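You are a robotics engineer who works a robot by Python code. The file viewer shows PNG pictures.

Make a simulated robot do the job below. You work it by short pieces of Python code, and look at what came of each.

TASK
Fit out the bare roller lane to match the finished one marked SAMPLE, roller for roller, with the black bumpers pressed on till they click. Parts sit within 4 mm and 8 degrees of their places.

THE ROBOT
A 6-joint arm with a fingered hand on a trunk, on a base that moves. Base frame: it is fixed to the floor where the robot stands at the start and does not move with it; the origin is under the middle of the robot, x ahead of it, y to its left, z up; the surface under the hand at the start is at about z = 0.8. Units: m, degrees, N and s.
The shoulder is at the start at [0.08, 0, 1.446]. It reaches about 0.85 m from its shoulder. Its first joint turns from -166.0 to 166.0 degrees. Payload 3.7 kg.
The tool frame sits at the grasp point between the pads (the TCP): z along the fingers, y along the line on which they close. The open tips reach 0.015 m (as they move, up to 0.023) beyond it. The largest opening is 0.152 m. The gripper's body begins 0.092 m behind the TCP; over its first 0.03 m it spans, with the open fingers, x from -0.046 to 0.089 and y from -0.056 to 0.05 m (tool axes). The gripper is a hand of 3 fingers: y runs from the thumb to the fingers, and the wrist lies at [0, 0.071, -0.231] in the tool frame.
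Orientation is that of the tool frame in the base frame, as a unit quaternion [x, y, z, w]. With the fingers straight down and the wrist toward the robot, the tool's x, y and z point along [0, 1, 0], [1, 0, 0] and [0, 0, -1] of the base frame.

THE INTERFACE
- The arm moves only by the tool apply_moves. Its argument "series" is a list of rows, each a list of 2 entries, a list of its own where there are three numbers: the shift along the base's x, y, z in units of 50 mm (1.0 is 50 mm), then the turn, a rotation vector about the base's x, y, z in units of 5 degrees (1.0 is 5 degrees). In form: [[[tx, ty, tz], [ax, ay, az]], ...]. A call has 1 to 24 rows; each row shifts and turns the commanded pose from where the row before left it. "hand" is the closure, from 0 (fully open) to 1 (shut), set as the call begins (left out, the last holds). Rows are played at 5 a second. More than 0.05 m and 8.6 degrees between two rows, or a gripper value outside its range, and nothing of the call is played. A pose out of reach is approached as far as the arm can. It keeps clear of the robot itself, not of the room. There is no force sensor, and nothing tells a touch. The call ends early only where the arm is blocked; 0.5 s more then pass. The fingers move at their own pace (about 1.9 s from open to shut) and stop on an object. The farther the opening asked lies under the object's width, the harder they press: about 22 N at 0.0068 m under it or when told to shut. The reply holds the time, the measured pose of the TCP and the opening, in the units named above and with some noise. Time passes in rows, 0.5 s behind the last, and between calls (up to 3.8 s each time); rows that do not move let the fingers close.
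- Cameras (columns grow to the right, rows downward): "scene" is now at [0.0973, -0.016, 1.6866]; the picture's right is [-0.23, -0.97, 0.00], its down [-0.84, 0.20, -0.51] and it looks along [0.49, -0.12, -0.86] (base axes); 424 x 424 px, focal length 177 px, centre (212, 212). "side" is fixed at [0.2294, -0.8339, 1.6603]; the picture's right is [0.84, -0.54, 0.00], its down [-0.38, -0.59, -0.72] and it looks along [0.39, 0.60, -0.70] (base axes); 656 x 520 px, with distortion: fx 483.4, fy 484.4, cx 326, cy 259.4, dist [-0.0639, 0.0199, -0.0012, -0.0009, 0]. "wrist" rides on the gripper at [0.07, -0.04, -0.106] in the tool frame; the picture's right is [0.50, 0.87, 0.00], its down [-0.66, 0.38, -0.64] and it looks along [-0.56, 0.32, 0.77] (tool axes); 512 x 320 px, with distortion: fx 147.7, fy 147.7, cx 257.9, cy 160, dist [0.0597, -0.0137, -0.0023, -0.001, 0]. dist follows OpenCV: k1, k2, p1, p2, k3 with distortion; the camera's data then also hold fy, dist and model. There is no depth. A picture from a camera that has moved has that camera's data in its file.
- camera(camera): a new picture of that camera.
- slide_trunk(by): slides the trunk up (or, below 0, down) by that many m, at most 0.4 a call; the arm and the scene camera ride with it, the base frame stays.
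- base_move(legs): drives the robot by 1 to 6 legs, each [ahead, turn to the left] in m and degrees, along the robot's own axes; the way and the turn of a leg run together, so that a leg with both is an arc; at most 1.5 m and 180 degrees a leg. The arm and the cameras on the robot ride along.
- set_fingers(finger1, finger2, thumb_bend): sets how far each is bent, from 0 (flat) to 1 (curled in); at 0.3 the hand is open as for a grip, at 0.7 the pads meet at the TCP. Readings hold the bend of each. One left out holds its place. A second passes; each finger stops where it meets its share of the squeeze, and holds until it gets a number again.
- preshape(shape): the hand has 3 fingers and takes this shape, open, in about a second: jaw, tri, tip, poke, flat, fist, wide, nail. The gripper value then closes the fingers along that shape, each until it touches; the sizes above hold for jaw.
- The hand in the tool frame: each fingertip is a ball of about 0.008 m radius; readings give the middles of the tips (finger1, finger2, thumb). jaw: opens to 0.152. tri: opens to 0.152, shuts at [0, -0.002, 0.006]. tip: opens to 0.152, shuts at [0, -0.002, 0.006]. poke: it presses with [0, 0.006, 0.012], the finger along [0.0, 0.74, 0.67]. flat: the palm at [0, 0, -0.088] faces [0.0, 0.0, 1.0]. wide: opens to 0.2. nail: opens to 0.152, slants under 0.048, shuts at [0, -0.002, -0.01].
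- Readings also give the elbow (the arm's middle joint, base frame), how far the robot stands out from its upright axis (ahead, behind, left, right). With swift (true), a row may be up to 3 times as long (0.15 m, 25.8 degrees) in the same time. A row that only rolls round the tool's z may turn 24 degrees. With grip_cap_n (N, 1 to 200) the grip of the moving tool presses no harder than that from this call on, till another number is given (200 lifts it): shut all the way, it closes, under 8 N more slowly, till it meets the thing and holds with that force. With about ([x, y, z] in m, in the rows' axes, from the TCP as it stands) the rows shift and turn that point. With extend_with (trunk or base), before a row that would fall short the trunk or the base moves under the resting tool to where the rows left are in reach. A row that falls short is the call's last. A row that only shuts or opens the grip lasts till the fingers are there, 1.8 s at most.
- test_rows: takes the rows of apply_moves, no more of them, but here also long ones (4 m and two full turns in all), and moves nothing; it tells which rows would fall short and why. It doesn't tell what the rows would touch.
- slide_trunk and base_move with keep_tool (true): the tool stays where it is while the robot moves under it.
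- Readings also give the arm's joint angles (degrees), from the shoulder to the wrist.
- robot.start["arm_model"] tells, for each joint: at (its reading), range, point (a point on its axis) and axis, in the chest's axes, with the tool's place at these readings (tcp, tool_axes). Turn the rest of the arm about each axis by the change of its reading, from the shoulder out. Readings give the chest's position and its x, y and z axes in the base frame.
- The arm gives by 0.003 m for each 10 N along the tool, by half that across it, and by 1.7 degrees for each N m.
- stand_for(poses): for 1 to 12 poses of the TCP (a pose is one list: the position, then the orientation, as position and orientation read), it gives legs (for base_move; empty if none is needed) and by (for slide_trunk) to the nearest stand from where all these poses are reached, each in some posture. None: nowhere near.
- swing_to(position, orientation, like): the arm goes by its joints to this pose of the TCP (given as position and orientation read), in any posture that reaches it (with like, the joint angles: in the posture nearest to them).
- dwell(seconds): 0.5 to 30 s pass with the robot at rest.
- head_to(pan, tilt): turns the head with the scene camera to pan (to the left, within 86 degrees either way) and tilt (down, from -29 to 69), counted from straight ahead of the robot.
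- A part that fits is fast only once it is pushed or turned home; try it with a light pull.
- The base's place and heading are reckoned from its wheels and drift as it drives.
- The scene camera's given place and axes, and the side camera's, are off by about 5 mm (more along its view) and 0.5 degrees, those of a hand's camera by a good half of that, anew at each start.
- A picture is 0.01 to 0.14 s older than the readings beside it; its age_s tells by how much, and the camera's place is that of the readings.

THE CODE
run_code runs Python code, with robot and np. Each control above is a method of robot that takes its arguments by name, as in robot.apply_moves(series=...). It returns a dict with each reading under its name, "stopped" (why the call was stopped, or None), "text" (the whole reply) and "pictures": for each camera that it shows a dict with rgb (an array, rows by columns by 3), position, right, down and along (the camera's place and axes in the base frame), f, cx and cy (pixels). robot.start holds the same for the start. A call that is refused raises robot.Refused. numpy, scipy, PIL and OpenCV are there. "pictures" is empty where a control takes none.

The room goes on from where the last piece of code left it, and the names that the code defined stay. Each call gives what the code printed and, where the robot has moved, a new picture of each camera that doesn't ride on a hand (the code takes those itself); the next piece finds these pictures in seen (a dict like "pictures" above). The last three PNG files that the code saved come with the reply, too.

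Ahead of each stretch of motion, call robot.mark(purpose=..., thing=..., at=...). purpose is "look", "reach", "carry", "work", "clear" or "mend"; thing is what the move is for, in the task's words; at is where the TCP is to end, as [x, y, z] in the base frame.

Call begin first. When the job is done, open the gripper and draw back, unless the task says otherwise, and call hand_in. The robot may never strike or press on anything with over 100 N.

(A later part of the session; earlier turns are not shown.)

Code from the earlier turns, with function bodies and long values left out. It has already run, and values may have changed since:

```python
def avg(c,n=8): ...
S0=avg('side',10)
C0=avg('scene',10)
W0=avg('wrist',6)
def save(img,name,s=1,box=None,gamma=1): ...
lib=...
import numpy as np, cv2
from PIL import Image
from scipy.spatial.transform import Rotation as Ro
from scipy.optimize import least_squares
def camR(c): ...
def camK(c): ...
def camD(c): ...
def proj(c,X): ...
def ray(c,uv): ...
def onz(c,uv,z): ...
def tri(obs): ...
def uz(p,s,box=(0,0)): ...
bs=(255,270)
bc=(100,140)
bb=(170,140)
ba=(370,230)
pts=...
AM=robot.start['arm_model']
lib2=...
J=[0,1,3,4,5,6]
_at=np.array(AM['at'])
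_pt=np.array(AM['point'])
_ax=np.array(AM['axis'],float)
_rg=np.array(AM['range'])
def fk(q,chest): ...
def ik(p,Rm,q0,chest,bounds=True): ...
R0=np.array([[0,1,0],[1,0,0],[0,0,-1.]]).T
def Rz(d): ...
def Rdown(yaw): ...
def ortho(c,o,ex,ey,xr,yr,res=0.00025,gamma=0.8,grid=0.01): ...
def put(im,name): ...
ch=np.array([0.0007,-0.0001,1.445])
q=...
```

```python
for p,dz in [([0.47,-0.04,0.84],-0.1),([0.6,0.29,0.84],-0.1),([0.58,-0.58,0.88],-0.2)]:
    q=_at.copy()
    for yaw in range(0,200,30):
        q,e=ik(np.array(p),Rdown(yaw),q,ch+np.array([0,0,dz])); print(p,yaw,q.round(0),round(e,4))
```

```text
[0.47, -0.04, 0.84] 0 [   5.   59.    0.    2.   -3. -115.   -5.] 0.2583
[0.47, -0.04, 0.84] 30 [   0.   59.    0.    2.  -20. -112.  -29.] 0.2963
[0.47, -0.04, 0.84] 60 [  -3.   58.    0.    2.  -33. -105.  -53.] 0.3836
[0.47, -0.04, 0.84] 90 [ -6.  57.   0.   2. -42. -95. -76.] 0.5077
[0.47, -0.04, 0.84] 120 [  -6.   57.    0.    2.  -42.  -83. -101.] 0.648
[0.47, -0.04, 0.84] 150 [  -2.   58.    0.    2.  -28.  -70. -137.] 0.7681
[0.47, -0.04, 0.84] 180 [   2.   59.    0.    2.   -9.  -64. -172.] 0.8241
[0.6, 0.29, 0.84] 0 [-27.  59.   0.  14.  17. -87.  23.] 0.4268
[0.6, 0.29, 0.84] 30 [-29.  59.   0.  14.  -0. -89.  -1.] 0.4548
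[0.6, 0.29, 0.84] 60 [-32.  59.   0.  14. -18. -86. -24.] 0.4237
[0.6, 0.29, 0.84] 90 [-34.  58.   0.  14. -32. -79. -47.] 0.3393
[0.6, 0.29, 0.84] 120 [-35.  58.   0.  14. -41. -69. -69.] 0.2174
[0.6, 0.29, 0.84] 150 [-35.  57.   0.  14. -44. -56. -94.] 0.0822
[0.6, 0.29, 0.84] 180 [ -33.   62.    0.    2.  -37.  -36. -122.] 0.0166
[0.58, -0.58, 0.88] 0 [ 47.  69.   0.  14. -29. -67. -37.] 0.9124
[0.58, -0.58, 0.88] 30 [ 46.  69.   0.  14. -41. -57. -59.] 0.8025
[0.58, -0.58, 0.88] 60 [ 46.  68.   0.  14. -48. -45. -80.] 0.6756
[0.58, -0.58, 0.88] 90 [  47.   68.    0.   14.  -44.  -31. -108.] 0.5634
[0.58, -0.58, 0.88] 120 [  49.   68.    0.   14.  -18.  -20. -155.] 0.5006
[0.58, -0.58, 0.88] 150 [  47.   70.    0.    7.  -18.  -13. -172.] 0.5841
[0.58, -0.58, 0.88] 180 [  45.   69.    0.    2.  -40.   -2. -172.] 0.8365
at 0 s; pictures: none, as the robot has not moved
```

```python
_rg[3,0]=16
st=robot.start
Rt=Ro.from_quat(st['orientation']).as_matrix(); pt=np.array(st['position'])
def overlay(c,lines,box,s,gamma=0.8,name=None,th=1):
    img=c['rgb'][box[1]:box[3],box[0]:box[2]]
    img=cv2.resize(img,None,fx=s,fy=s,interpolation=cv2.INTER_CUBIC)
    img=(255*(img/255.)**gamma).astype(np.uint8).copy()
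    for L in lines:
        col=(0,255,0)
        if isinstance(L,tuple): L,col=L
        uv=(proj(c,np.array(L))-np.array(box[:2])+0.5)*s-0.5
        for a,b in zip(uv[:-1],uv[1:]):
            if np.isfinite(a).all() and np.isfinite(b).all() and np.abs(np.r_[a,b]).max()<20000:
                cv2.line(img,tuple((a*16).astype(int)),tuple((b*16).astype(int)),col,th,cv2.LINE_AA,4)
    if name: put(img,name)
    return img
def circle(c,n,r,k=40):
    n=np.array(n,float); n/=np.linalg.norm(n); a=np.cross(n,[0.3,0.5,0.81]); a/=np.linalg.norm(a); b=np.cross(n,a)
    t=np.linspace(0,2*np.pi,k+1)[:,None]
    return np.array(c)+r*(np.cos(t)*a+np.sin(t)*b)
def ball(cam,c,r): return circle(c,np.array(c)-cam['position'],r)
tips=[pt+Rt@np.array(f) for f in st['fingertips']]
overlay(W0,[ball(W0,t,0.008) for t in tips],(70,60,430,290),4,name='a.png')
overlay(S0,[ball(S0,t,0.008) for t in tips],(190,160,300,260),10,name='b.png')
th0=-9.3
U=np.array([np.cos(np.radians(th0)),np.sin(np.radians(th0)),0]); V=np.array([-U[1],U[0],0]); Z=np.array([0,0,1.])
put(ortho(W0,[0,0,0.837],U,V,(0.42,0.62),(0.0,0.22),res=0.0002),'c.png')
```

```text
at 0 s; pictures: a.png, b.png, c.png
```

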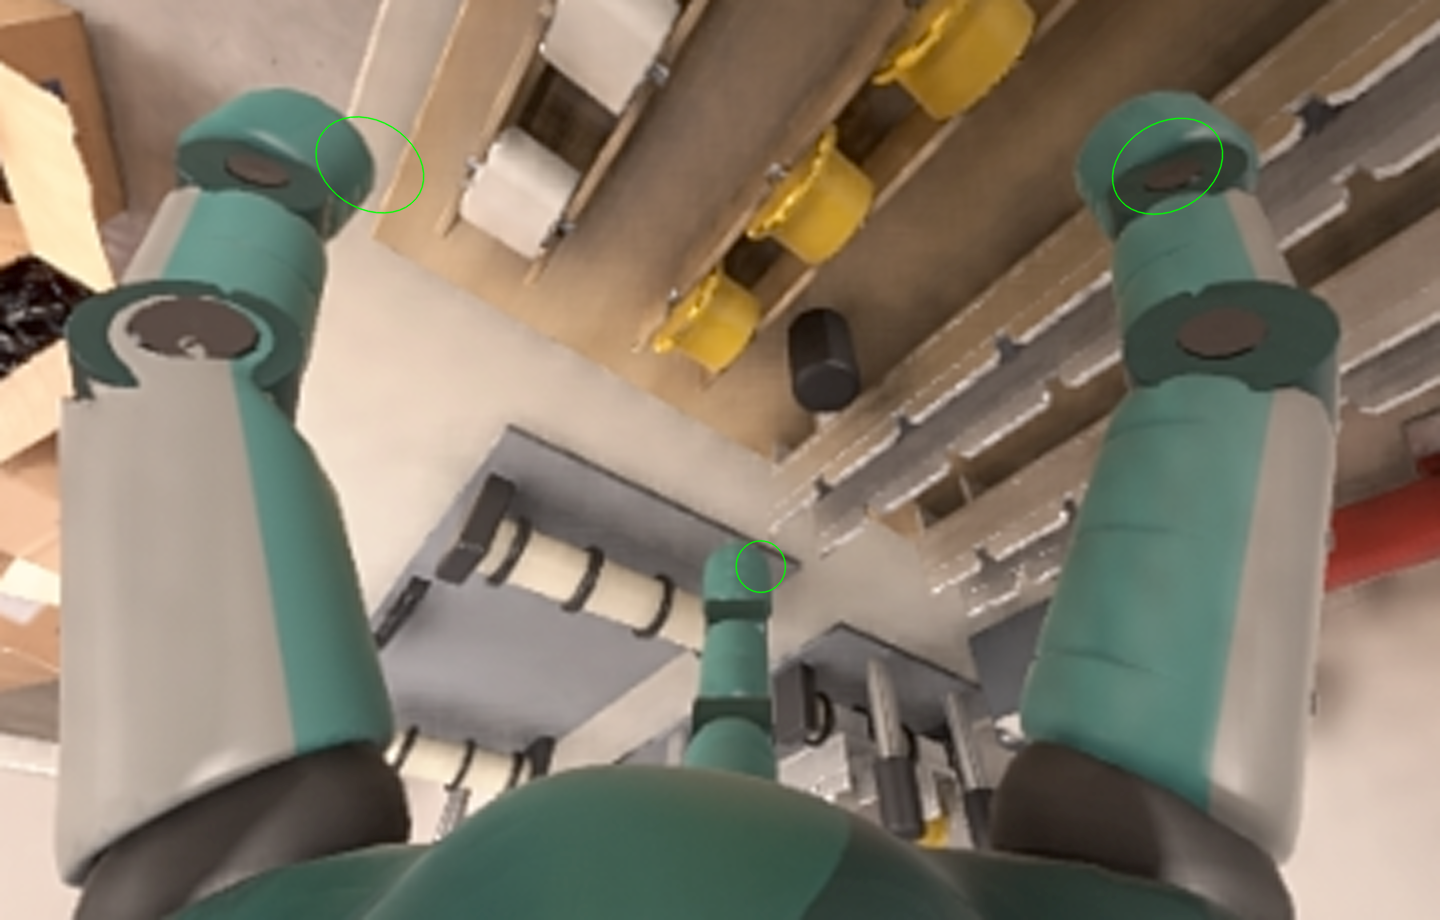

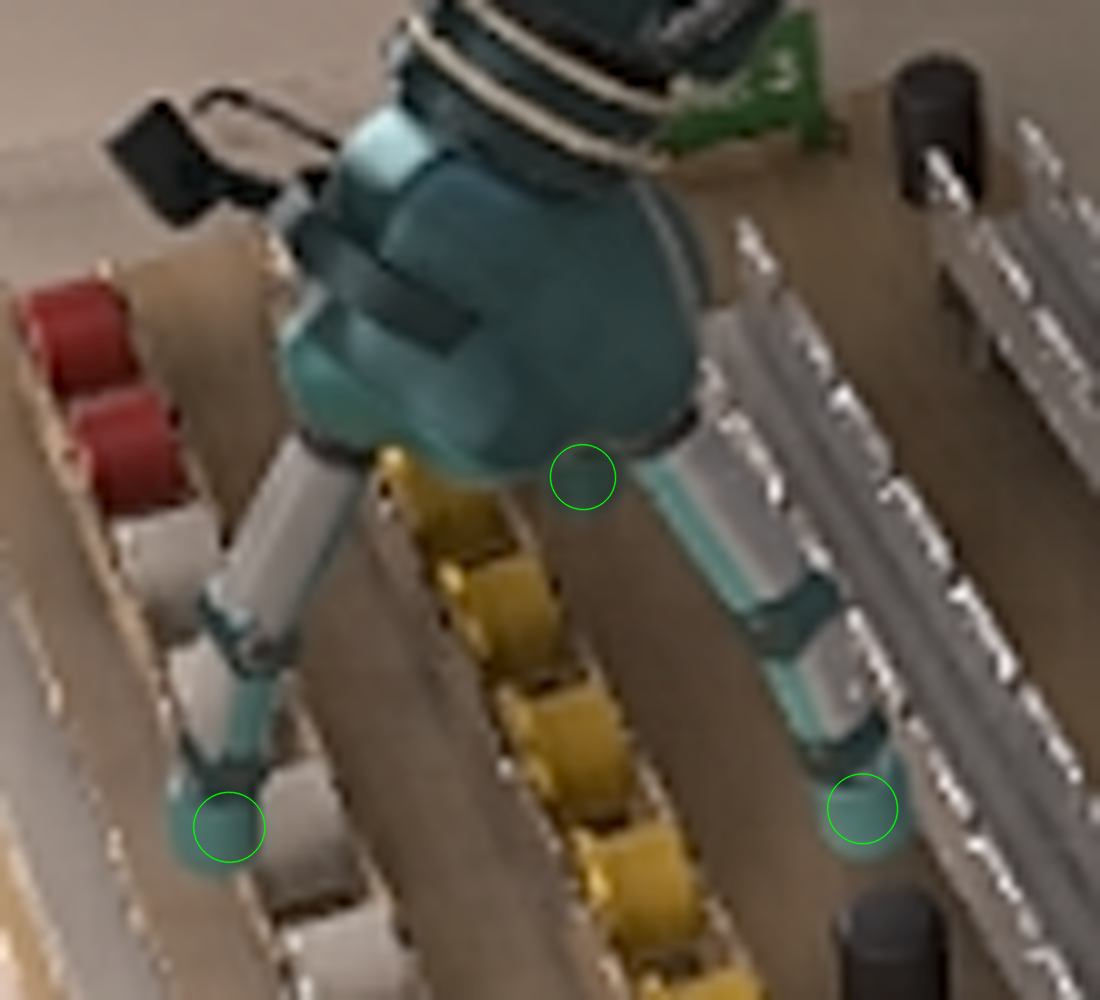

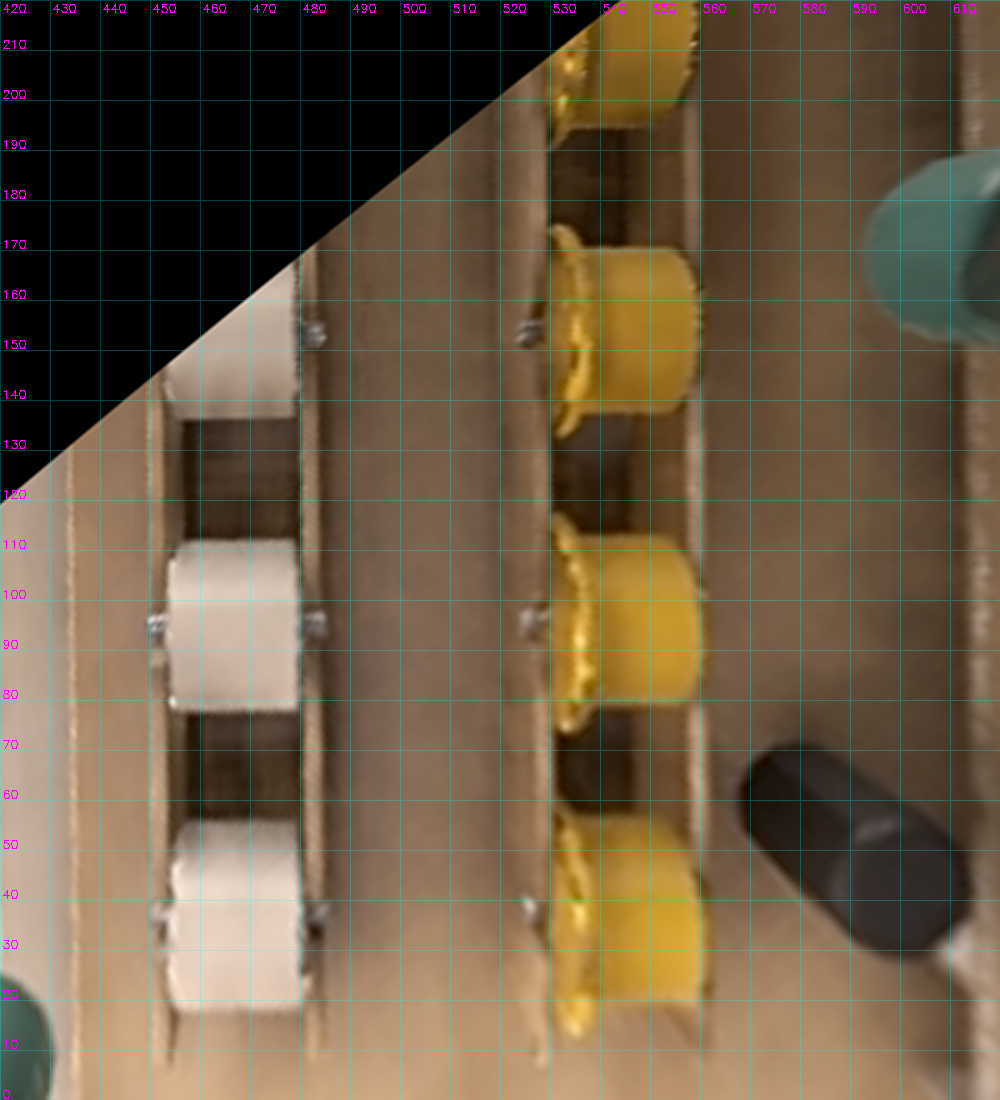

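```python
put(ortho(S0,[0,0,0.84],V*-1,U,(0.0,0.56),(0.48,0.74),res=0.0004,grid=0.02),'a.png')
put(ortho(S0,[0,0,0.875],V*-1,U,(0.05,0.56),(0.74,0.98),res=0.00035,grid=0.02),'b.png')
put(ortho(S0,[0,0,0.85],V*-1,U,(-0.48,0.05),(0.4,0.8),res=0.0004,grid=0.02),'c.png')
```

```text
at 0 s; pictures: a.png, b.png, c.png
```

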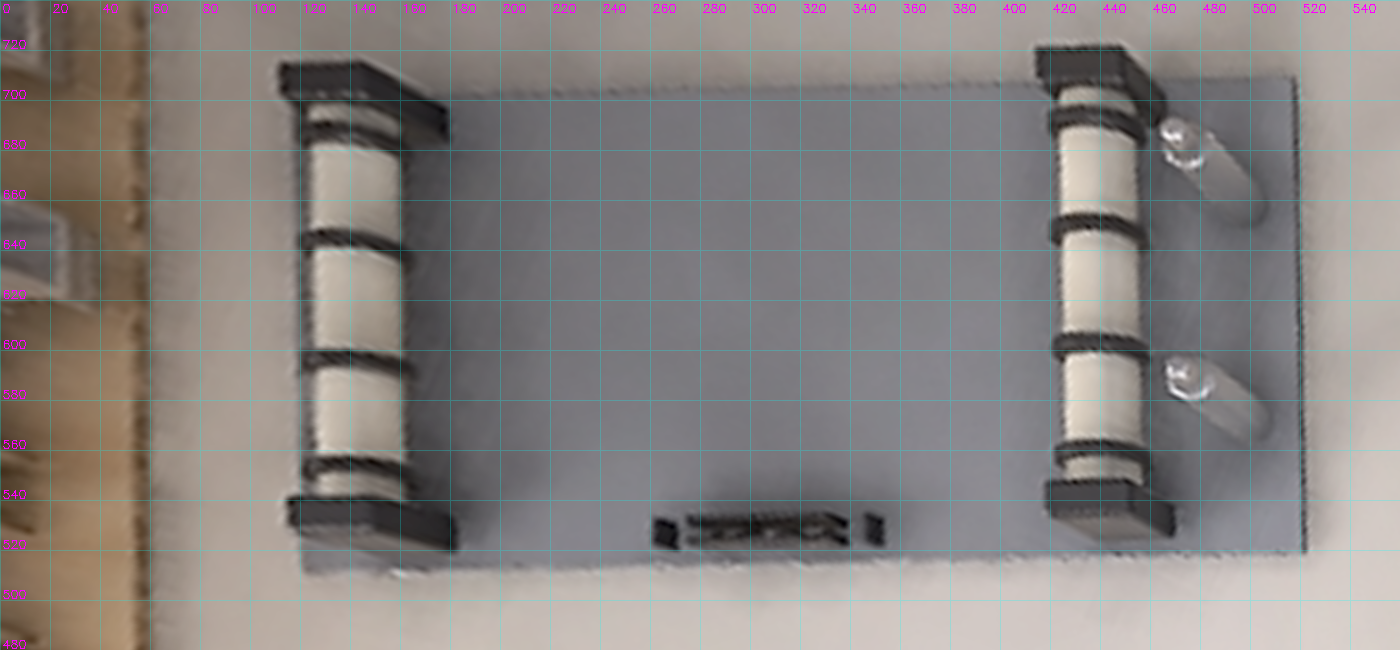

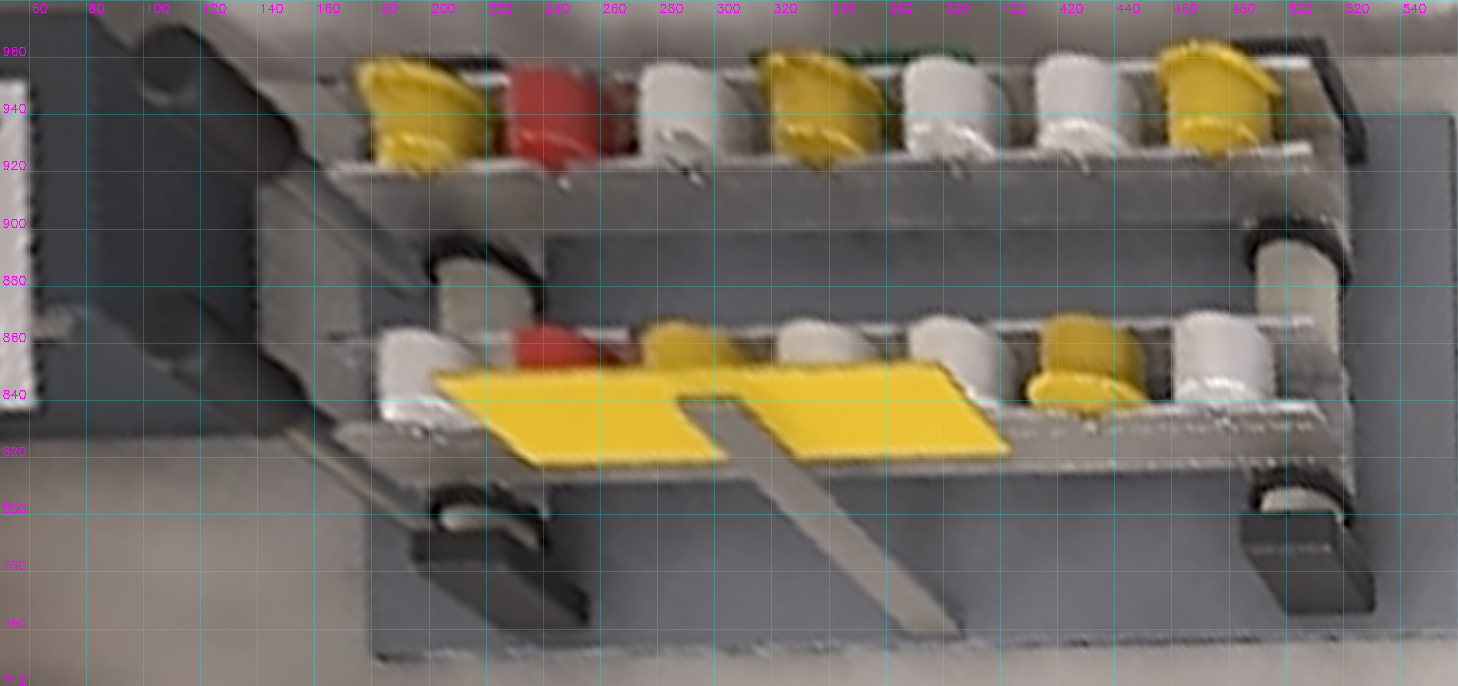

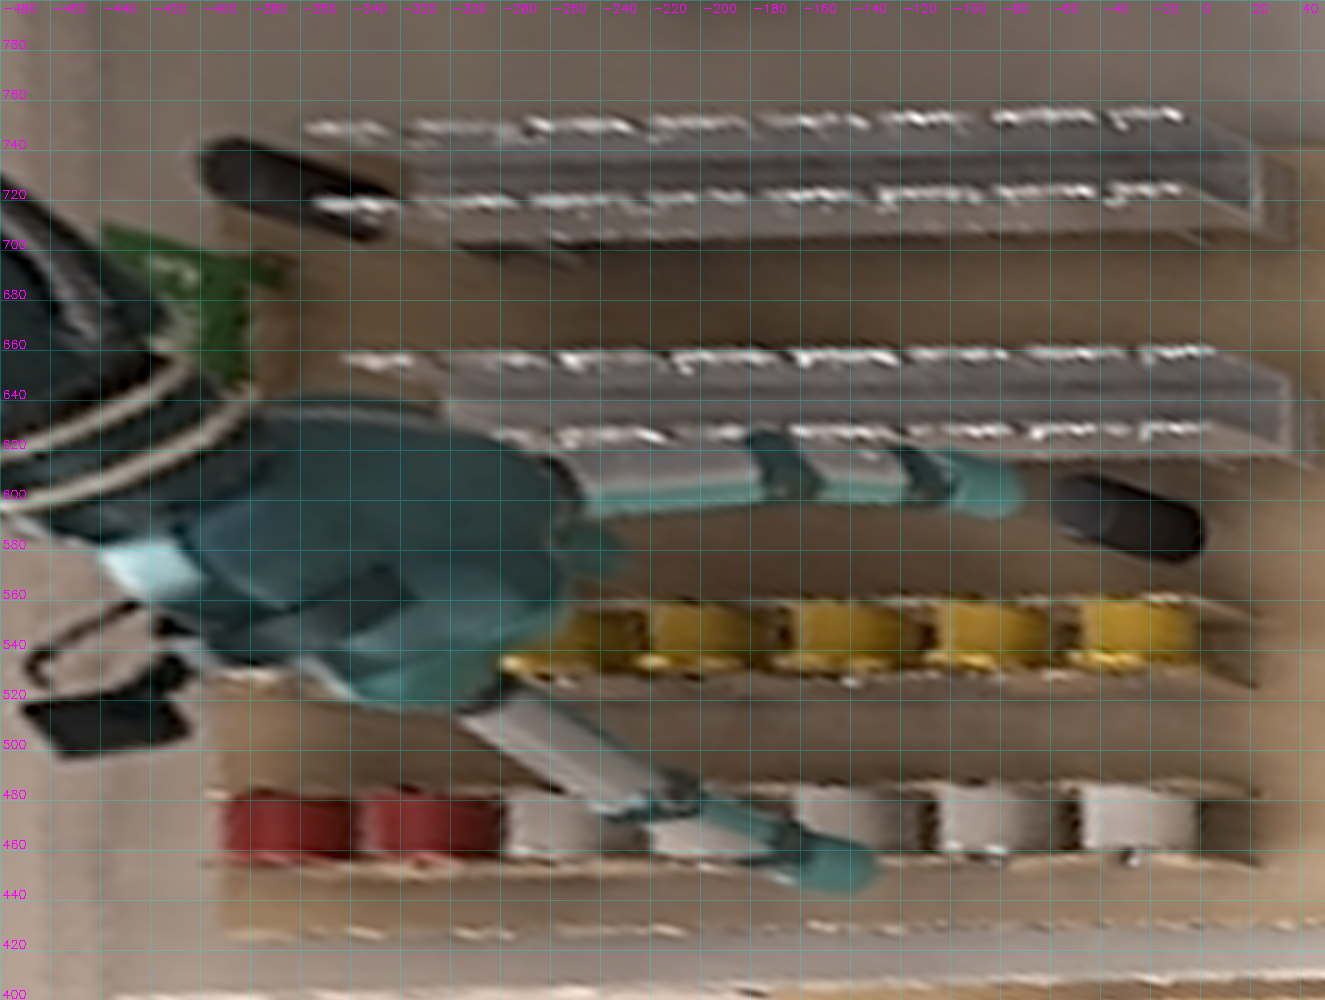

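```python
print('shelf',tri([(S0,np.array([557,97.])),(C0,np.array([319,64.]))]))
print('table corner R',tri([(S0,np.array([596,418.])),(C0,uz((1115,105),6,bc))]))
print('table corner FL',tri([(S0,np.array([347,142.])),(C0,uz((152,182),6,bc))]))
print('table corner NL',tri([(S0,np.array([168,182.])),(C0,uz((55,695),6,bc))]))
def uvz(X): X=np.array(X); return np.array([X@U,X@V,X[...,2]]).T
def xyz(u,v,z): return u*U+v*V+z*Z
for o in ([(S0,np.array([347,142.])),(C0,uz((152,182),6,bc))],[(S0,np.array([168,182.])),(C0,uz((55,695),6,bc))],[(S0,np.array([557,97.])),(C0,np.array([319,64.]))]): print(uvz(tri(o)[0]))
for px in [(205,336),(212,370),(207,450),(190,405),(150,389)]: print('base',[onz(S0,np.array(px,float),z).round(3) for z in (0.25,0.3)])
# analytic-ish ik through numeric with good seeds
def seed(p,Rm,chest):
    w=p+Rm@np.array([0,0.071,-0.231])-chest-np.array([0.08,0,0])
    d=np.degrees(np.arctan2(w[1],w[0])); yaw=np.degrees(np.arctan2(Rm[1,1],Rm[0,1]))
    rel=(yaw-d+180)%360-180
    return np.array([-d,25,0,60,-35*np.sin(np.radians(rel)),-70,-rel]),np.linalg.norm(w)
def solve(p,Rm,chest):
    q0,dist=seed(p,Rm,chest)
    q,e=ik(p,Rm,q0,chest)
    return q,e,dist
def Rtilt(yaw,axis,deg): return Ro.from_rotvec(np.array(axis)*np.radians(deg)).as_matrix()@Rdown(yaw)
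poses=[('label',(0.66,0.41,0.85),201.5),('labelP',(0.537,-0.30,0.85),111.5),('railF',(0.724,0.18,0.85),111.5),('railFP',(0.668,-0.297,0.87),111.5),('railNP',(0.578,-0.297,0.87),111.5),
('r7',(0.467,0.384,0.86),141.5),('w2l',(0.543,0.384,0.86),141.5),('w1',(0.467,0.036,0.86),141.5),('y1f',(0.543,0.036,0.86),-38.5),('y2f',(0.543,0.094,0.86),-38.5),
('FR',(0.668,-0.436,0.89),141.5),('NR',(0.578,-0.436,0.89),141.5),('NL',(0.578,-0.158,0.89),141.5),('bL',(0.735,0.39,0.84),200),('p2',(0.668,-0.487,0.92),110),('p1',(0.578,-0.487,0.92),110)]
for su,sv,h in [(0.17,-0.02,1.2),(0.17,-0.08,1.2),(0.17,-0.02,1.12)]:
    chest=xyz(su,sv,h)-np.array([0.08,0,0]); print(su,sv,h)
    for nm,p,yaw in poses:
        q,e,d=solve(xyz(*p),Rdown(yaw),chest); print('  ',nm,q.round(0),round(e,3),round(d,3))
```

```text
shelf (array([ 0.733 , -0.543 ,  1.4188]), [array([ 1.8, -3.4]), array([-0.2,  1.5])])
table corner R (array([ 0.9186, -0.7475,  0.7994]), [array([ 2. , -2.5]), array([0.2, 0.9])])
table corner FL (array([1.088 , 0.3666, 0.784 ]), [array([-0.7,  1.2]), array([-0.3, -0.7])])
table corner NL (array([0.4741, 0.4218, 0.8216]), [array([-0.9,  0.9]), array([-0.2, -0.7])])
[1.0145 0.5376 0.784 ]
[0.3997 0.4928 0.8216]
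[ 0.8111 -0.4174  1.4188]
base [array([0.432, 0.286, 0.25 ]), array([0.425, 0.247, 0.3  ])]
base [array([0.396, 0.14 , 0.25 ]), array([0.39 , 0.105, 0.3  ])]
base [array([ 0.269, -0.113,  0.25 ]), array([ 0.268, -0.139,  0.3  ])]
base [array([0.283, 0.056, 0.25 ]), array([0.281, 0.024, 0.3  ])]
base [array([0.192, 0.182, 0.25 ]), array([0.193, 0.146, 0.3  ])]
0.17 -0.02 1.2
   label [ -33.   62.    0.   37.   -9.  -60. -167.] 0.0 0.594
   labelP [  43.   28.    0.  108.  -16.  -99. -162.] 0.0 0.414
   railF [ -17.   61.    0.   39.  -40.  -96. -100.] 0.0 0.592
   railFP [  34.   46.    0.   76.  -21.  -88. -152.] 0.0 0.519
   railNP [  39.   34.    0.  101.  -18.  -99. -160.] 0.0 0.441
   r7 [ -53.   43.    0.   80.  -46. -115. -113.] 0.014 0.509
   w2l [ -45.   51.    0.   65.  -41. -105. -111.] 0.0 0.549
   w1 [ -13.    8.    0.  144.  -35. -115. -155.] 0.083 0.274
   y1f [  11.    2.    0.  135.   42. -115.   65.] 0.907 0.449
   y2f [   7.    9.    0.  128.   53. -115.   80.] 0.82 0.455
   FR [ 50.  63.   0.  45.   8. -68. 168.] 0.0 0.585
   NR [ 57.  49.   0.  76.  12. -86. 165.] 0.0 0.521
   NL [  26.   28.    0.  120.   -8. -109. -172.] 0.021 0.37
   bL [ -27.   70.    0.   16.   -7.  -39. -169.] 0.152 0.641
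   p2 [  51.   78.    0.   16.  -15.  -54. -156.] 0.043 0.617
   p1 [  57.   58.    0.   63.   -9.  -81. -168.] 0.0 0.553
0.17 -0.08 1.2
   label [ -37.   71.    0.   16.  -14.  -42. -158.] 0.126 0.636
   labelP [  35.   24.    0.  116.  -21. -104. -159.] 0.0 0.386
   railF [-22.  72.   0.  16. -40. -86. -87.] 0.054 0.621
   railFP [  28.   43.    0.   84.  -25.  -94. -149.] 0.0 0.497
   railNP [  32.   31.    0.  108.  -23. -104. -156.] 0.0 0.415
   r7 [ -55.   54.    0.   58.  -43. -109. -102.] 0.0 0.562
   w2l [-49.  65.   0.  34. -40. -95. -98.] 0.0 0.598
   w1 [ -26.   11.    0.  139.  -42. -115. -148.] 0.118 0.3
   y1f [   6.    9.    0.  128.   53. -115.   80.] 0.816 0.456
   y2f [  -0.   16.    0.  119.   58. -115.   91.] 0.71 0.47
   FR [ 46.  54.   0.  65.   6. -79. 172.] 0.027 0.547
   NR [ 52.  42.   0.  90.   9. -93. 170.] 0.0 0.479
   NL [  16.   27.    0.  123.  -15. -111. -168.] 0.0 0.358
   bL [ -31.   68.    0.   16.  -13.  -29. -161.] 0.331 0.678
   p2 [  46.   64.    0.   48.  -16.  -75. -157.] 0.0 0.58
   p1 [  52.   50.    0.   80.  -11.  -91. -166.] 0.0 0.511
0.17 -0.02 1.12
   label [ -33.   66.    0.   46.   -8.  -73. -169.] 0.0 0.584
   labelP [  43.   38.    0.  113.  -17. -112. -167.] 0.0 0.399
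   railF [ -17.   66.    0.   47.  -42. -105. -108.] 0.0 0.581
   railFP [  34.   54.    0.   80.  -21.  -98. -156.] 0.0 0.51
   railNP [  39.   44.    0.  104.  -19. -110. -164.] 0.0 0.43
   r7 [ -56.   46.    0.   90.  -55. -115. -126.] 0.212 0.498
   w2l [ -45.   57.    0.   69.  -44. -113. -119.] 0.0 0.538
   w1 [ -27.   17.    0.  147.  -62. -115. -170.] 0.353 0.254
   y1f [  27.   20.    0.  126.   88. -115.  106.] 1.036 0.436
   y2f [  17.   23.    0.  123.   86. -115.  110.] 0.924 0.443
   FR [ 50.  69.   0.  48.   8. -78. 169.] 0.0 0.579
   NR [ 57.  57.   0.  78.  12. -96. 167.] 0.0 0.515
   NL [  27.   35.    0.  129.   -8. -115. -172.] 0.186 0.361
   bL [ -27.   78.    0.   16.   -6.  -49. -171.] 0.095 0.63
   p2 [  50.   86.    0.   16.  -14.  -62. -158.] 0.037 0.616
   p1 [  57.   66.    0.   63.   -9.  -90. -170.] 0.0 0.552
at 0 s; pictures: none, as the robot has not moved
```

```python
lib3=r'''
_S=_pt[1]; _E=_pt[3]; _W=_pt[5]
L1=np.linalg.norm(_E-_S); L2=np.linalg.norm(_W-_E)
def _el(d): return np.arctan2(d[2],np.hypot(d[0],d[1]))
e1_0=_el(_E-_S); e2_0=_el(_W-_E); az0=np.arctan2((_W-_S)[1],(_W-_S)[0])
RT0=np.array(AM['tool_axes']).T; w_tool=RT0.T@(_W-np.array(AM['tcp']))
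a7_tool=RT0.T@(_ax[6]/np.linalg.norm(_ax[6]))
fo=_el(_ax[4])-e2_0
def aik(p,Rm,sh,head=0.):
    "sh: shoulder position. returns q (7) or None, elbow"
    w=p+Rm@w_tool-sh; d=np.linalg.norm(w)
    if d>=L1+L2: return None,d
    az=np.arctan2(w[1],w[0]); el=_el(w)
    b=np.arccos((d*d-L1*L1-L2*L2)/(2*L1*L2)); e1=el-np.arctan2(L2*np.sin(b),L1+L2*np.cos(b)); e2=e1+b
    h=np.array([np.cos(az),np.sin(az),0]); f=h*np.cos(e2+fo)+np.array([0,0,np.sin(e2+fo)])
    n=np.array([np.sin(az),-np.cos(az),0]); a7=Rm@a7_tool
    q6=-np.degrees(np.arccos(np.clip(f@a7,-1,1)))
    a6=-np.cross(f,a7); a6/=np.linalg.norm(a6)
    q5=np.degrees(np.arctan2(np.cross(n,a6)@f,n@a6))
    t=-Rm[:,0]
    q7=np.degrees(np.arctan2(np.cross(a6,t)@a7,a6@t))
    q=np.array([-np.degrees(az)+head,_at[1]+np.degrees(e1-e1_0),0,_at[3]+np.degrees(b-(e2_0-e1_0)),q5,q6,q7])
    return q,sh+L1*(h*np.cos(e1)+np.array([0,0,np.sin(e1)]))
def marg(p,Rm,sh):
    q,e=aik(p,Rm,sh)
    if q is None: return -10-(e-L1-L2)*1000
    m=min(q[5]+115,172-abs(q[6]),(q[3]-24)*0.5,147-q[3],(e[2]-0.96)*300)
    return m
'''
open('lib3.py','w').write(lib3); exec(lib3)
print(aik(pt,Rt,ch+_S)[0].round(1))
print(aik(xyz(0.724,0.18,0.85),Rdown(111.5),xyz(0.17,-0.02,1.2))[0].round(1))
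import itertools
trayP=[(0.467,0.036,0.85),(0.467,0.384,0.85),(0.543,0.036,0.85),(0.543,0.384,0.85),(0.467,0.2,0.85)]
laneP=[(0.578,-0.158,0.885),(0.668,-0.158,0.885),(0.578,-0.436,0.885),(0.668,-0.436,0.885)]
res=[]
for yaw in [20.7,80.7,140.7,200.7,260.7]:
  for tilt in [-20,-10,0,10,20]:
    Rm=Rtilt(yaw,U,tilt); best=(-99,)
    for su in [0.08,0.11,0.14,0.17]:
      for sv in np.arange(-0.24,0.16,0.03):
        for h in [1.2,1.24,1.28,1.32,1.36,1.4]:
            sh=xyz(su,sv,h); m=99
            for p in trayP+laneP:
                m=min(m,marg(xyz(*p),Rm,sh))
                if m<best[0]: break
            if m>best[0]: best=(round(m,1),su,round(sv,2),h)
    print(yaw,tilt,best)
```

```text
[   0.5   49.8    0.    26.    -0.4 -115.8   -0.5]
[ -17.4   61.2    0.    39.5  -40.1  -95.6 -100. ]
20.7 -20 (np.float64(-73.8), 0.17, np.float64(0.03), 1.2)
20.7 -10 (np.float64(-69.3), 0.17, np.float64(-0.03), 1.2)
20.7 0 (np.float64(-63.0), 0.17, np.float64(-0.06), 1.2)
20.7 10 (np.float64(-68.2), 0.17, np.float64(-0.09), 1.2)
20.7 20 (np.float64(-67.5), 0.17, np.float64(-0.15), 1.2)
80.7 -20 (np.float64(-30.3), 0.17, np.float64(0.06), 1.2)
80.7 -10 (np.float64(-30.2), 0.17, np.float64(0.03), 1.2)
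80.7 0 (np.float64(-32.8), 0.17, np.float64(0.0), 1.24)
80.7 10 (np.float64(-29.4), 0.17, np.float64(-0.06), 1.24)
80.7 20 (np.float64(-26.9), 0.17, np.float64(-0.09), 1.24)
140.7 -20 (np.float64(-6.6), 0.17, np.float64(0.03), 1.28)
140.7 -10 (np.float64(-6.5), 0.17, np.float64(0.0), 1.28)
140.7 0 (np.float64(-6.0), 0.17, np.float64(-0.06), 1.28)
140.7 10 (np.float64(-6.1), 0.17, np.float64(-0.09), 1.28)
140.7 20 (np.float64(0.1), 0.17, np.float64(-0.12), 1.32)
200.7 -20 (np.float64(-0.9), 0.17, np.float64(-0.03), 1.32)
200.7 -10 (np.float64(-6.0), 0.17, np.float64(-0.09), 1.28)
200.7 0 (np.float64(-6.2), 0.17, np.float64(-0.12), 1.28)
200.7 10 (np.float64(-6.7), 0.17, np.float64(-0.15), 1.28)
200.7 20 (np.float64(-6.8), 0.17, np.float64(-0.18), 1.28)
260.7 -20 (np.float64(-25.5), 0.17, np.float64(-0.09), 1.2)
260.7 -10 (np.float64(-22.0), 0.17, np.float64(-0.12), 1.2)
260.7 0 (np.float64(-22.2), 0.17, np.float64(-0.15), 1.2)
260.7 10 (np.float64(-28.7), 0.17, np.float64(-0.18), 1.2)
260.7 20 (np.float64(-29.8), 0.17, np.float64(-0.24), 1.2)
at 0 s; pictures: none, as the robot has not moved
```

```python
def bestt(p,yaw,sh,tl):
    return max((marg(xyz(*p),RT[(yaw,t)],sh)-abs(t)*0.02,t) for t in tl)
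tl=[-20,-10,0,10,20]
yaws=[100.7,110.7,120.7,130.7,140.7,170.7,200.7,210.7,220.7,230.7]
RT={(y,t):Rtilt(y,U,t) for y in yaws for t in tl}
for yaw in yaws:
    best=(-99,)
    for su in [0.11,0.14,0.17,0.19]:
      for sv in np.arange(-0.16,0.09,0.03):
        for h in [1.24,1.28,1.32,1.36]:
            sh=xyz(su,sv,h); m=99; ts=[]
            for p in trayP+laneP:
                a,t=bestt(p,yaw,sh,tl); m=min(m,a); ts.append(t)
                if m<best[0]: break
            if m>best[0]: best=(round(float(m),1),su,round(float(sv),2),h,ts)
    print(yaw,best)
```

```text
100.7 (2.7, 0.19, -0.04, 1.36, [20, 20, 20, 20, 20, 0, 0, -20, -20])
110.7 (8.6, 0.19, -0.04, 1.36, [20, 20, 20, 20, 20, 10, 0, -20, -20])
120.7 (6.9, 0.19, -0.07, 1.36, [10, 20, 10, 20, 20, 20, 0, -20, -20])
130.7 (4.4, 0.19, -0.04, 1.36, [0, 20, -20, 20, 20, -10, -20, 20, -20])
140.7 (5.1, 0.19, -0.04, 1.32, [-20, 20, -20, 20, 0, -20, -20, 10, 0])
170.7 (10.9, 0.19, -0.04, 1.36, [-20, 10, -20, 20, -20, 20, 20, -20, -20])
200.7 (12.1, 0.19, -0.1, 1.36, [20, 20, 20, 20, 0, 20, 0, -20, -20])
210.7 (4.8, 0.19, -0.16, 1.32, [20, 20, 10, 20, 0, 20, 20, -20, -20])
220.7 (2.4, 0.14, -0.13, 1.32, [-20, 0, -20, 20, 20, 20, -20, -20, -20])
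230.7 (2.4, 0.17, -0.13, 1.36, [-20, 20, -20, 20, 20, -20, -20, -20, -20])
at 0 s; pictures: none, as the robot has not moved
```

```python
L=[]
for z,r,col in [(0.25,0.268,(0,255,0)),(0.30,0.268,(255,0,0)),(0.2,0.30,(0,0,255))]:
    L.append((circle([0,0,z],Z,r,80),col))
for z in (0.8,0.6,0.4,0.2,0.0):
    L.append((np.array([xyz(0.40,v,z) for v in np.linspace(-0.6,0.5,30)]),(255,255,0)))
overlay(S0,L,(0,170,360,520),3.5,name='a.png',gamma=0.6)
save(S0['rgb'],'b.png',3.5,(0,170,360,520),0.6)
save(C0['rgb'],'c.png',5,(90,200,360,310),0.7)
```

```text
at 0 s; pictures: a.png, b.png, c.png
```

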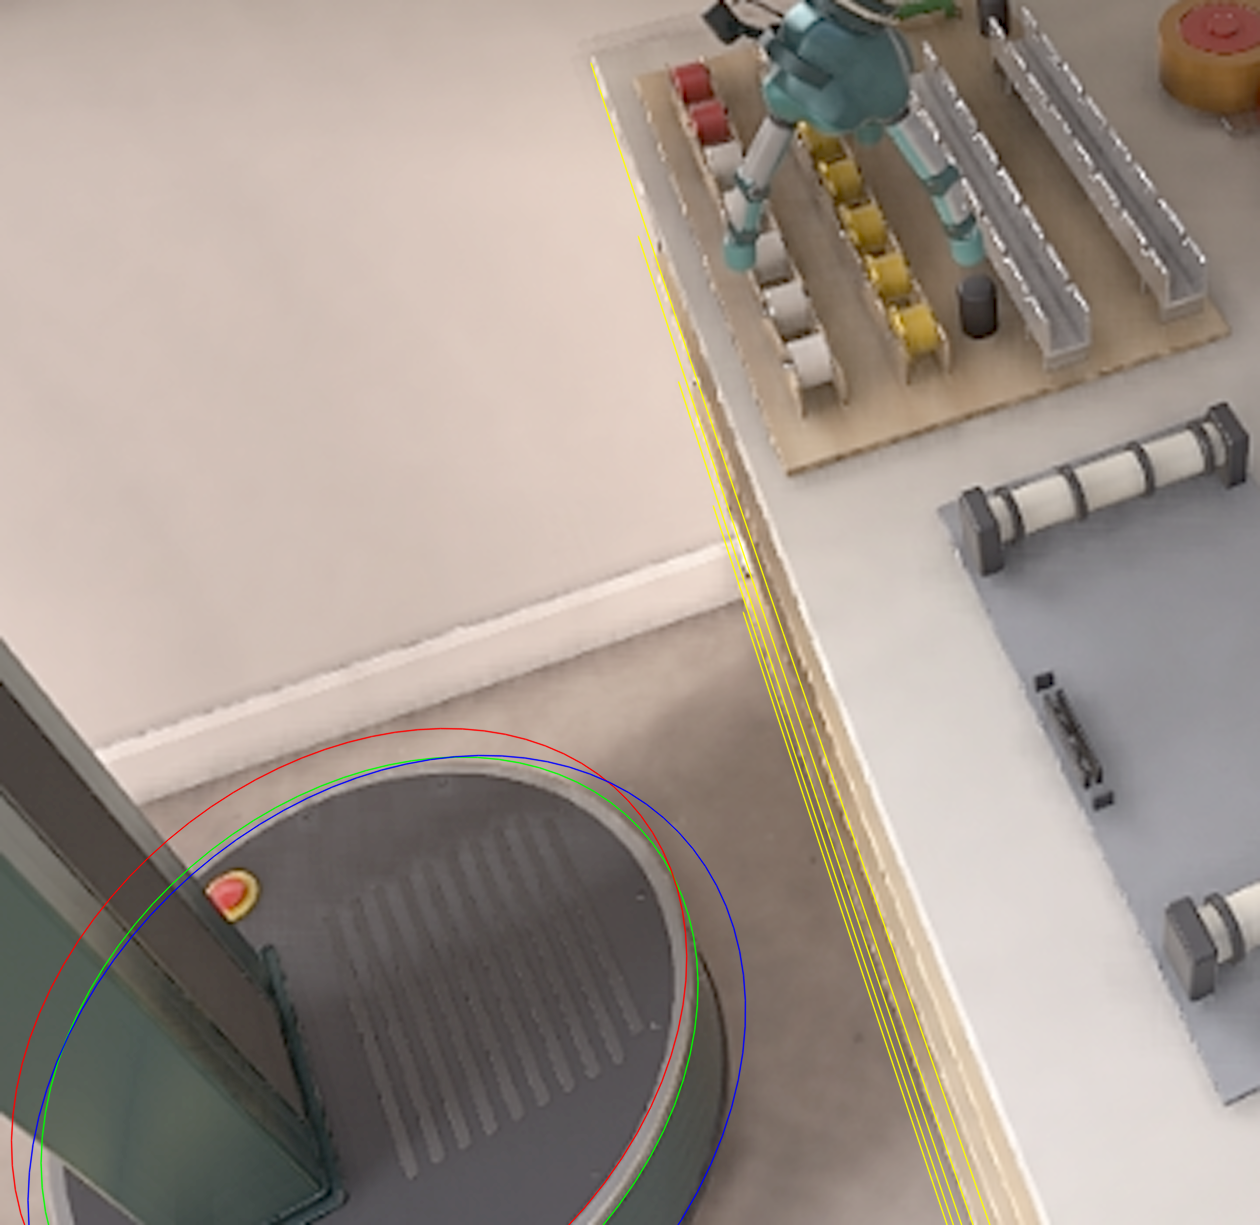

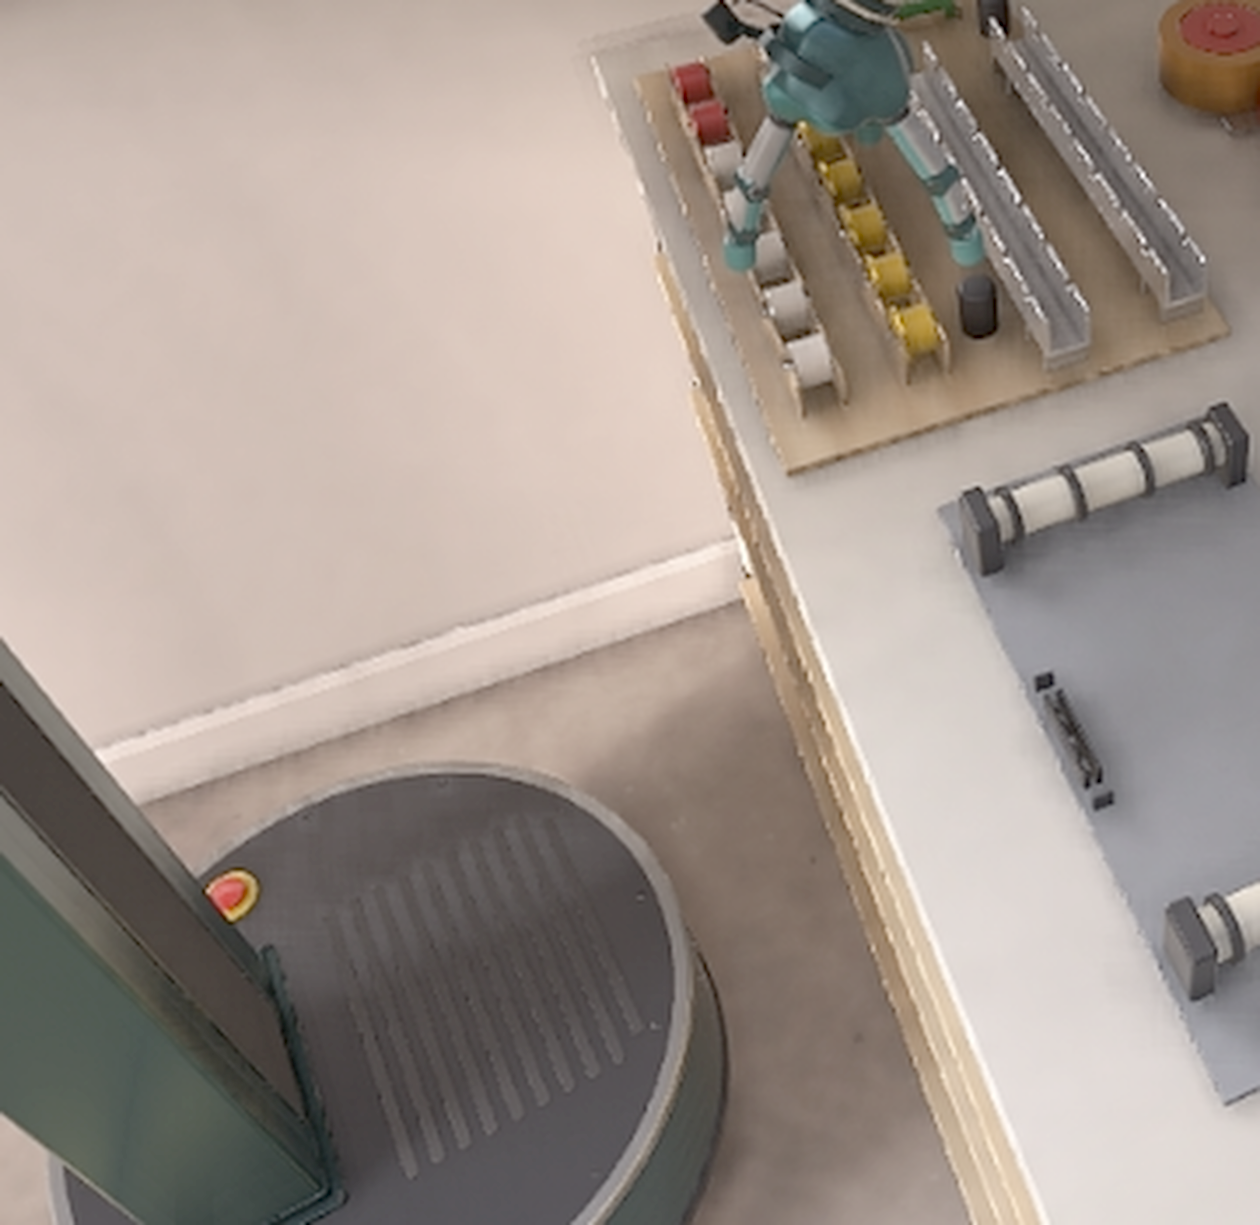

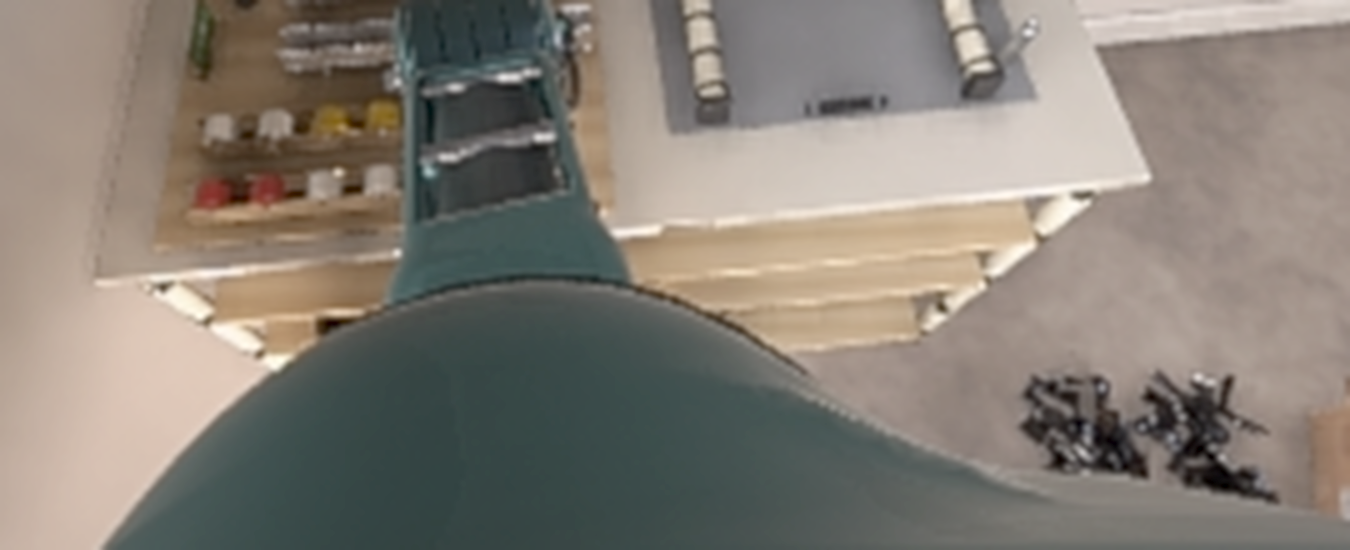

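```python
def marg2(p,Rm,sh,sgn=-1):
    q,e=aik(p,Rm,sh)
    if q is None: return -10-(e-L1-L2)*1000
    q7=q[6]
    if sgn*q7<-100: q7=q7+sgn*360
    return min(q[5]+115,172-abs(q7),(q[3]-24)*0.5,147-q[3],(e[2]-0.96)*300)
pc=np.array([0.0105,-0.006,0.012])
for yaw,sgn,pcc,tl in [(141.5,-1,pc,[0,10,15,20,25,30]),(131.5,-1,pc,[0,10,15,20]),(121.5,-1,pc,[0,10,15,20]),(111.5,-1,pc,[0,10,15,20]),(201.5,1,pc*[-1,1,1],[0,-10,-15,-20,-25])]:
  for tilt in tl:
    Rm=Rtilt(yaw,U,tilt); best=(-99,)
    for su in [0.17,0.185]:
      for sv in np.arange(-0.24,0.06,0.015):
        for h in [1.24,1.26,1.28,1.3,1.32,1.34,1.36,1.38]:
            sh=xyz(su,sv,h); m=99
            for p in trayP+laneP:
                m=min(m,marg2(xyz(*p)-Rm@pcc,Rm,sh,sgn))
                if m<best[0]: break
            if m>best[0]: best=(round(float(m),1),su,round(float(sv),3),h)
    sh=xyz(*best[1:])
    print(yaw,tilt,best,[round(float(marg2(xyz(*p)-Rm@pcc,Rm,sh,sgn))) for p in trayP+laneP])
```

```text
141.5 0 (-18.3, 0.17, -0.075, 1.24) [-15, 12, -10, -14, -4, -6, 5, -18, -14]
141.5 10 (-13.5, 0.185, -0.12, 1.26) [-11, 13, -6, -13, 0, -4, 7, -13, -11]
141.5 15 (-11.1, 0.185, -0.135, 1.26) [-11, 15, -6, 0, -1, -4, 7, -11, -9]
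141.5 20 (-9.9, 0.185, -0.15, 1.28) [-6, 14, -2, -2, 3, 1, 11, -10, -8]
141.5 25 (-7.8, 0.185, -0.165, 1.28) [-6, 15, -2, 2, 2, 0, 11, -8, -7]
141.5 30 (-6.3, 0.185, -0.18, 1.28) [-6, 16, -3, 4, 1, 0, 11, -6, -6]
131.5 0 (-11.5, 0.17, -0.045, 1.26) [-10, 6, -5, -1, -4, -1, 11, -12, -6]
131.5 10 (-8.0, 0.185, -0.09, 1.28) [-6, 13, -1, 1, 0, 2, 13, -8, -4]
131.5 15 (-5.5, 0.17, -0.105, 1.28) [-5, 15, 0, -1, 4, 4, 16, -5, -2]
131.5 20 (-4.7, 0.17, -0.12, 1.3) [0, 15, 4, -4, 8, 8, 20, -5, -3]
121.5 0 (-3.1, 0.17, -0.015, 1.3) [0, 4, 5, -2, -3, 9, 22, -3, 1]
121.5 10 (-0.8, 0.17, -0.06, 1.3) [0, 10, 5, -1, -1, 10, 22, 0, 3]
121.5 15 (0.3, 0.17, -0.075, 1.3) [0, 12, 5, 4, 1, 10, 23, 1, 1]
121.5 20 (0.4, 0.185, -0.09, 1.32) [5, 16, 9, 7, 5, 13, 24, 0, 1]
111.5 0 (-9.2, 0.185, 0.0, 1.3) [0, -3, 4, 5, -9, 9, 22, 6, -2]
111.5 10 (-7.7, 0.185, -0.045, 1.3) [-1, 2, 4, 6, -8, 10, 20, 8, 2]
111.5 15 (-6.0, 0.185, -0.075, 1.3) [-2, 6, 4, 2, -6, 8, 18, 9, 5]
111.5 20 (-3.8, 0.185, -0.09, 1.3) [-1, 9, 5, 5, -4, 7, 17, 10, 2]
201.5 0 (-31.1, 0.185, -0.045, 1.24) [-18, -31, -14, -26, -15, -4, 8, 13, -23]
201.5 -10 (-24.8, 0.185, 0.0, 1.24) [-18, -25, -14, -21, -14, -3, 8, 17, -23]
201.5 -15 (-22.3, 0.185, 0.015, 1.24) [-18, -22, -14, -19, -14, -4, 8, 18, -19]
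201.5 -20 (-19.8, 0.185, 0.03, 1.24) [-18, -20, -14, -17, -14, -4, 7, 19, -15]
201.5 -25 (-18.1, 0.185, 0.045, 1.24) [-18, -17, -14, -15, -14, -5, 6, 20, -11]
at 0 s; pictures: none, as the robot has not moved
```

```python
def tipz(r): return 0.015-(r-0.046)**2/0.16
def pinch_cfg(ra,pair):
    ang={'t':-90,'1':30,'2':150}
    a,b=pair
    # distance between tips .042 along the axle; both at same height
    da=np.array([np.cos(np.radians(ang[a])),np.sin(np.radians(ang[a])),0]); db=np.array([np.cos(np.radians(ang[b])),np.sin(np.radians(ang[b])),0])
    from scipy.optimize import brentq
    A=da*ra+[0,0,tipz(ra)]
    rb=brentq(lambda r:np.linalg.norm(A-(db*r+[0,0,tipz(r)]))-0.042,0.0,0.06)
    B=db*rb+[0,0,tipz(rb)]
    return A,B,rb
def Rpinch(A,B,tilt):
    # A near (-U), B far (+U)
    e1=(B-A)/np.linalg.norm(B-A); e3=np.array([0,0,1.])-e1*e1[2]; e3/=np.linalg.norm(e3); e2=np.cross(e3,e1)
    f3=Ro.from_rotvec(U*np.radians(tilt)).apply(-Z); f2=np.cross(f3,U)
    return np.c_[U,f2,f3]@np.c_[e1,e2,e3].T
tl=[-30,-20,-10,0,10,20,30]
for pair,ra in [(('1','2'),0.018),(('1','2'),0.0242),(('1','2'),0.030),(('1','t'),0.030),(('1','t'),0.0242),(('1','t'),0.018)]:
    A,B,rb=pinch_cfg(ra,pair); c=(A+B)/2
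    RT={t:Rpinch(A,B,t) for t in tl}
    best=(-99,)
    for su in [0.165,0.185]:
      for sv in np.arange(-0.16,0.09,0.03):
        for h in [1.24,1.28,1.32,1.36,1.40]:
            sh=xyz(su,sv,h); m=99; ts=[];ms=[]
            for p in trayP+laneP:
                a,t=max((marg2(xyz(*p)-RT[t]@c,RT[t],sh)-abs(t)*0.02,t) for t in tl); m=min(m,a); ts.append(t); ms.append(round(float(a)))
                if m<best[0]: break
            if m>best[0]: best=(round(float(m),1),su,round(float(sv),2),h,ts,ms)
    print(pair,ra,round(rb,4),round(np.degrees(np.arctan2(RT[0][1,1],RT[0][0,1]))),best)
```

```text
('1', '2') 0.018 0.0299 73 (-0.0, 0.185, -0.07, 1.4, [30, 30, 30, 30, 30, 0, 10, -20, -20], [7, 16, 9, 2, 4, 12, 20, 22, 0])
('1', '2') 0.0242 0.0243 81 (-2.1, 0.185, -0.07, 1.36, [30, 30, 30, 30, 30, -20, 30, -20, -20], [0, 9, 4, 8, -2, 10, 17, 24, 5])
('1', '2') 0.03 0.0178 89 (-6.7, 0.185, -0.1, 1.32, [30, 30, 30, 30, 30, -30, 30, -10, -20], [-7, 9, -2, 0, -7, 6, 13, 27, 11])
('1', 't') 0.03 0.0178 132 (7.0, 0.185, -0.07, 1.4, [20, 30, 20, 30, 30, -20, 0, -30, -20], [29, 19, 31, 8, 30, 31, 24, 9, 7])
('1', 't') 0.0242 0.0243 141 (-2.3, 0.165, -0.1, 1.4, [10, 30, 0, 30, 20, -30, -10, -30, -30], [29, 15, 33, 1, 32, 30, 25, -2, 12])
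('1', 't') 0.018 0.0299 149 (-11.4, 0.185, -0.16, 1.24, [-30, 20, -30, 30, -30, 0, 0, 30, 20], [-9, 18, -3, 18, 4, -11, -2, -10, -11])
at 0 s; pictures: none, as the robot has not moved
```

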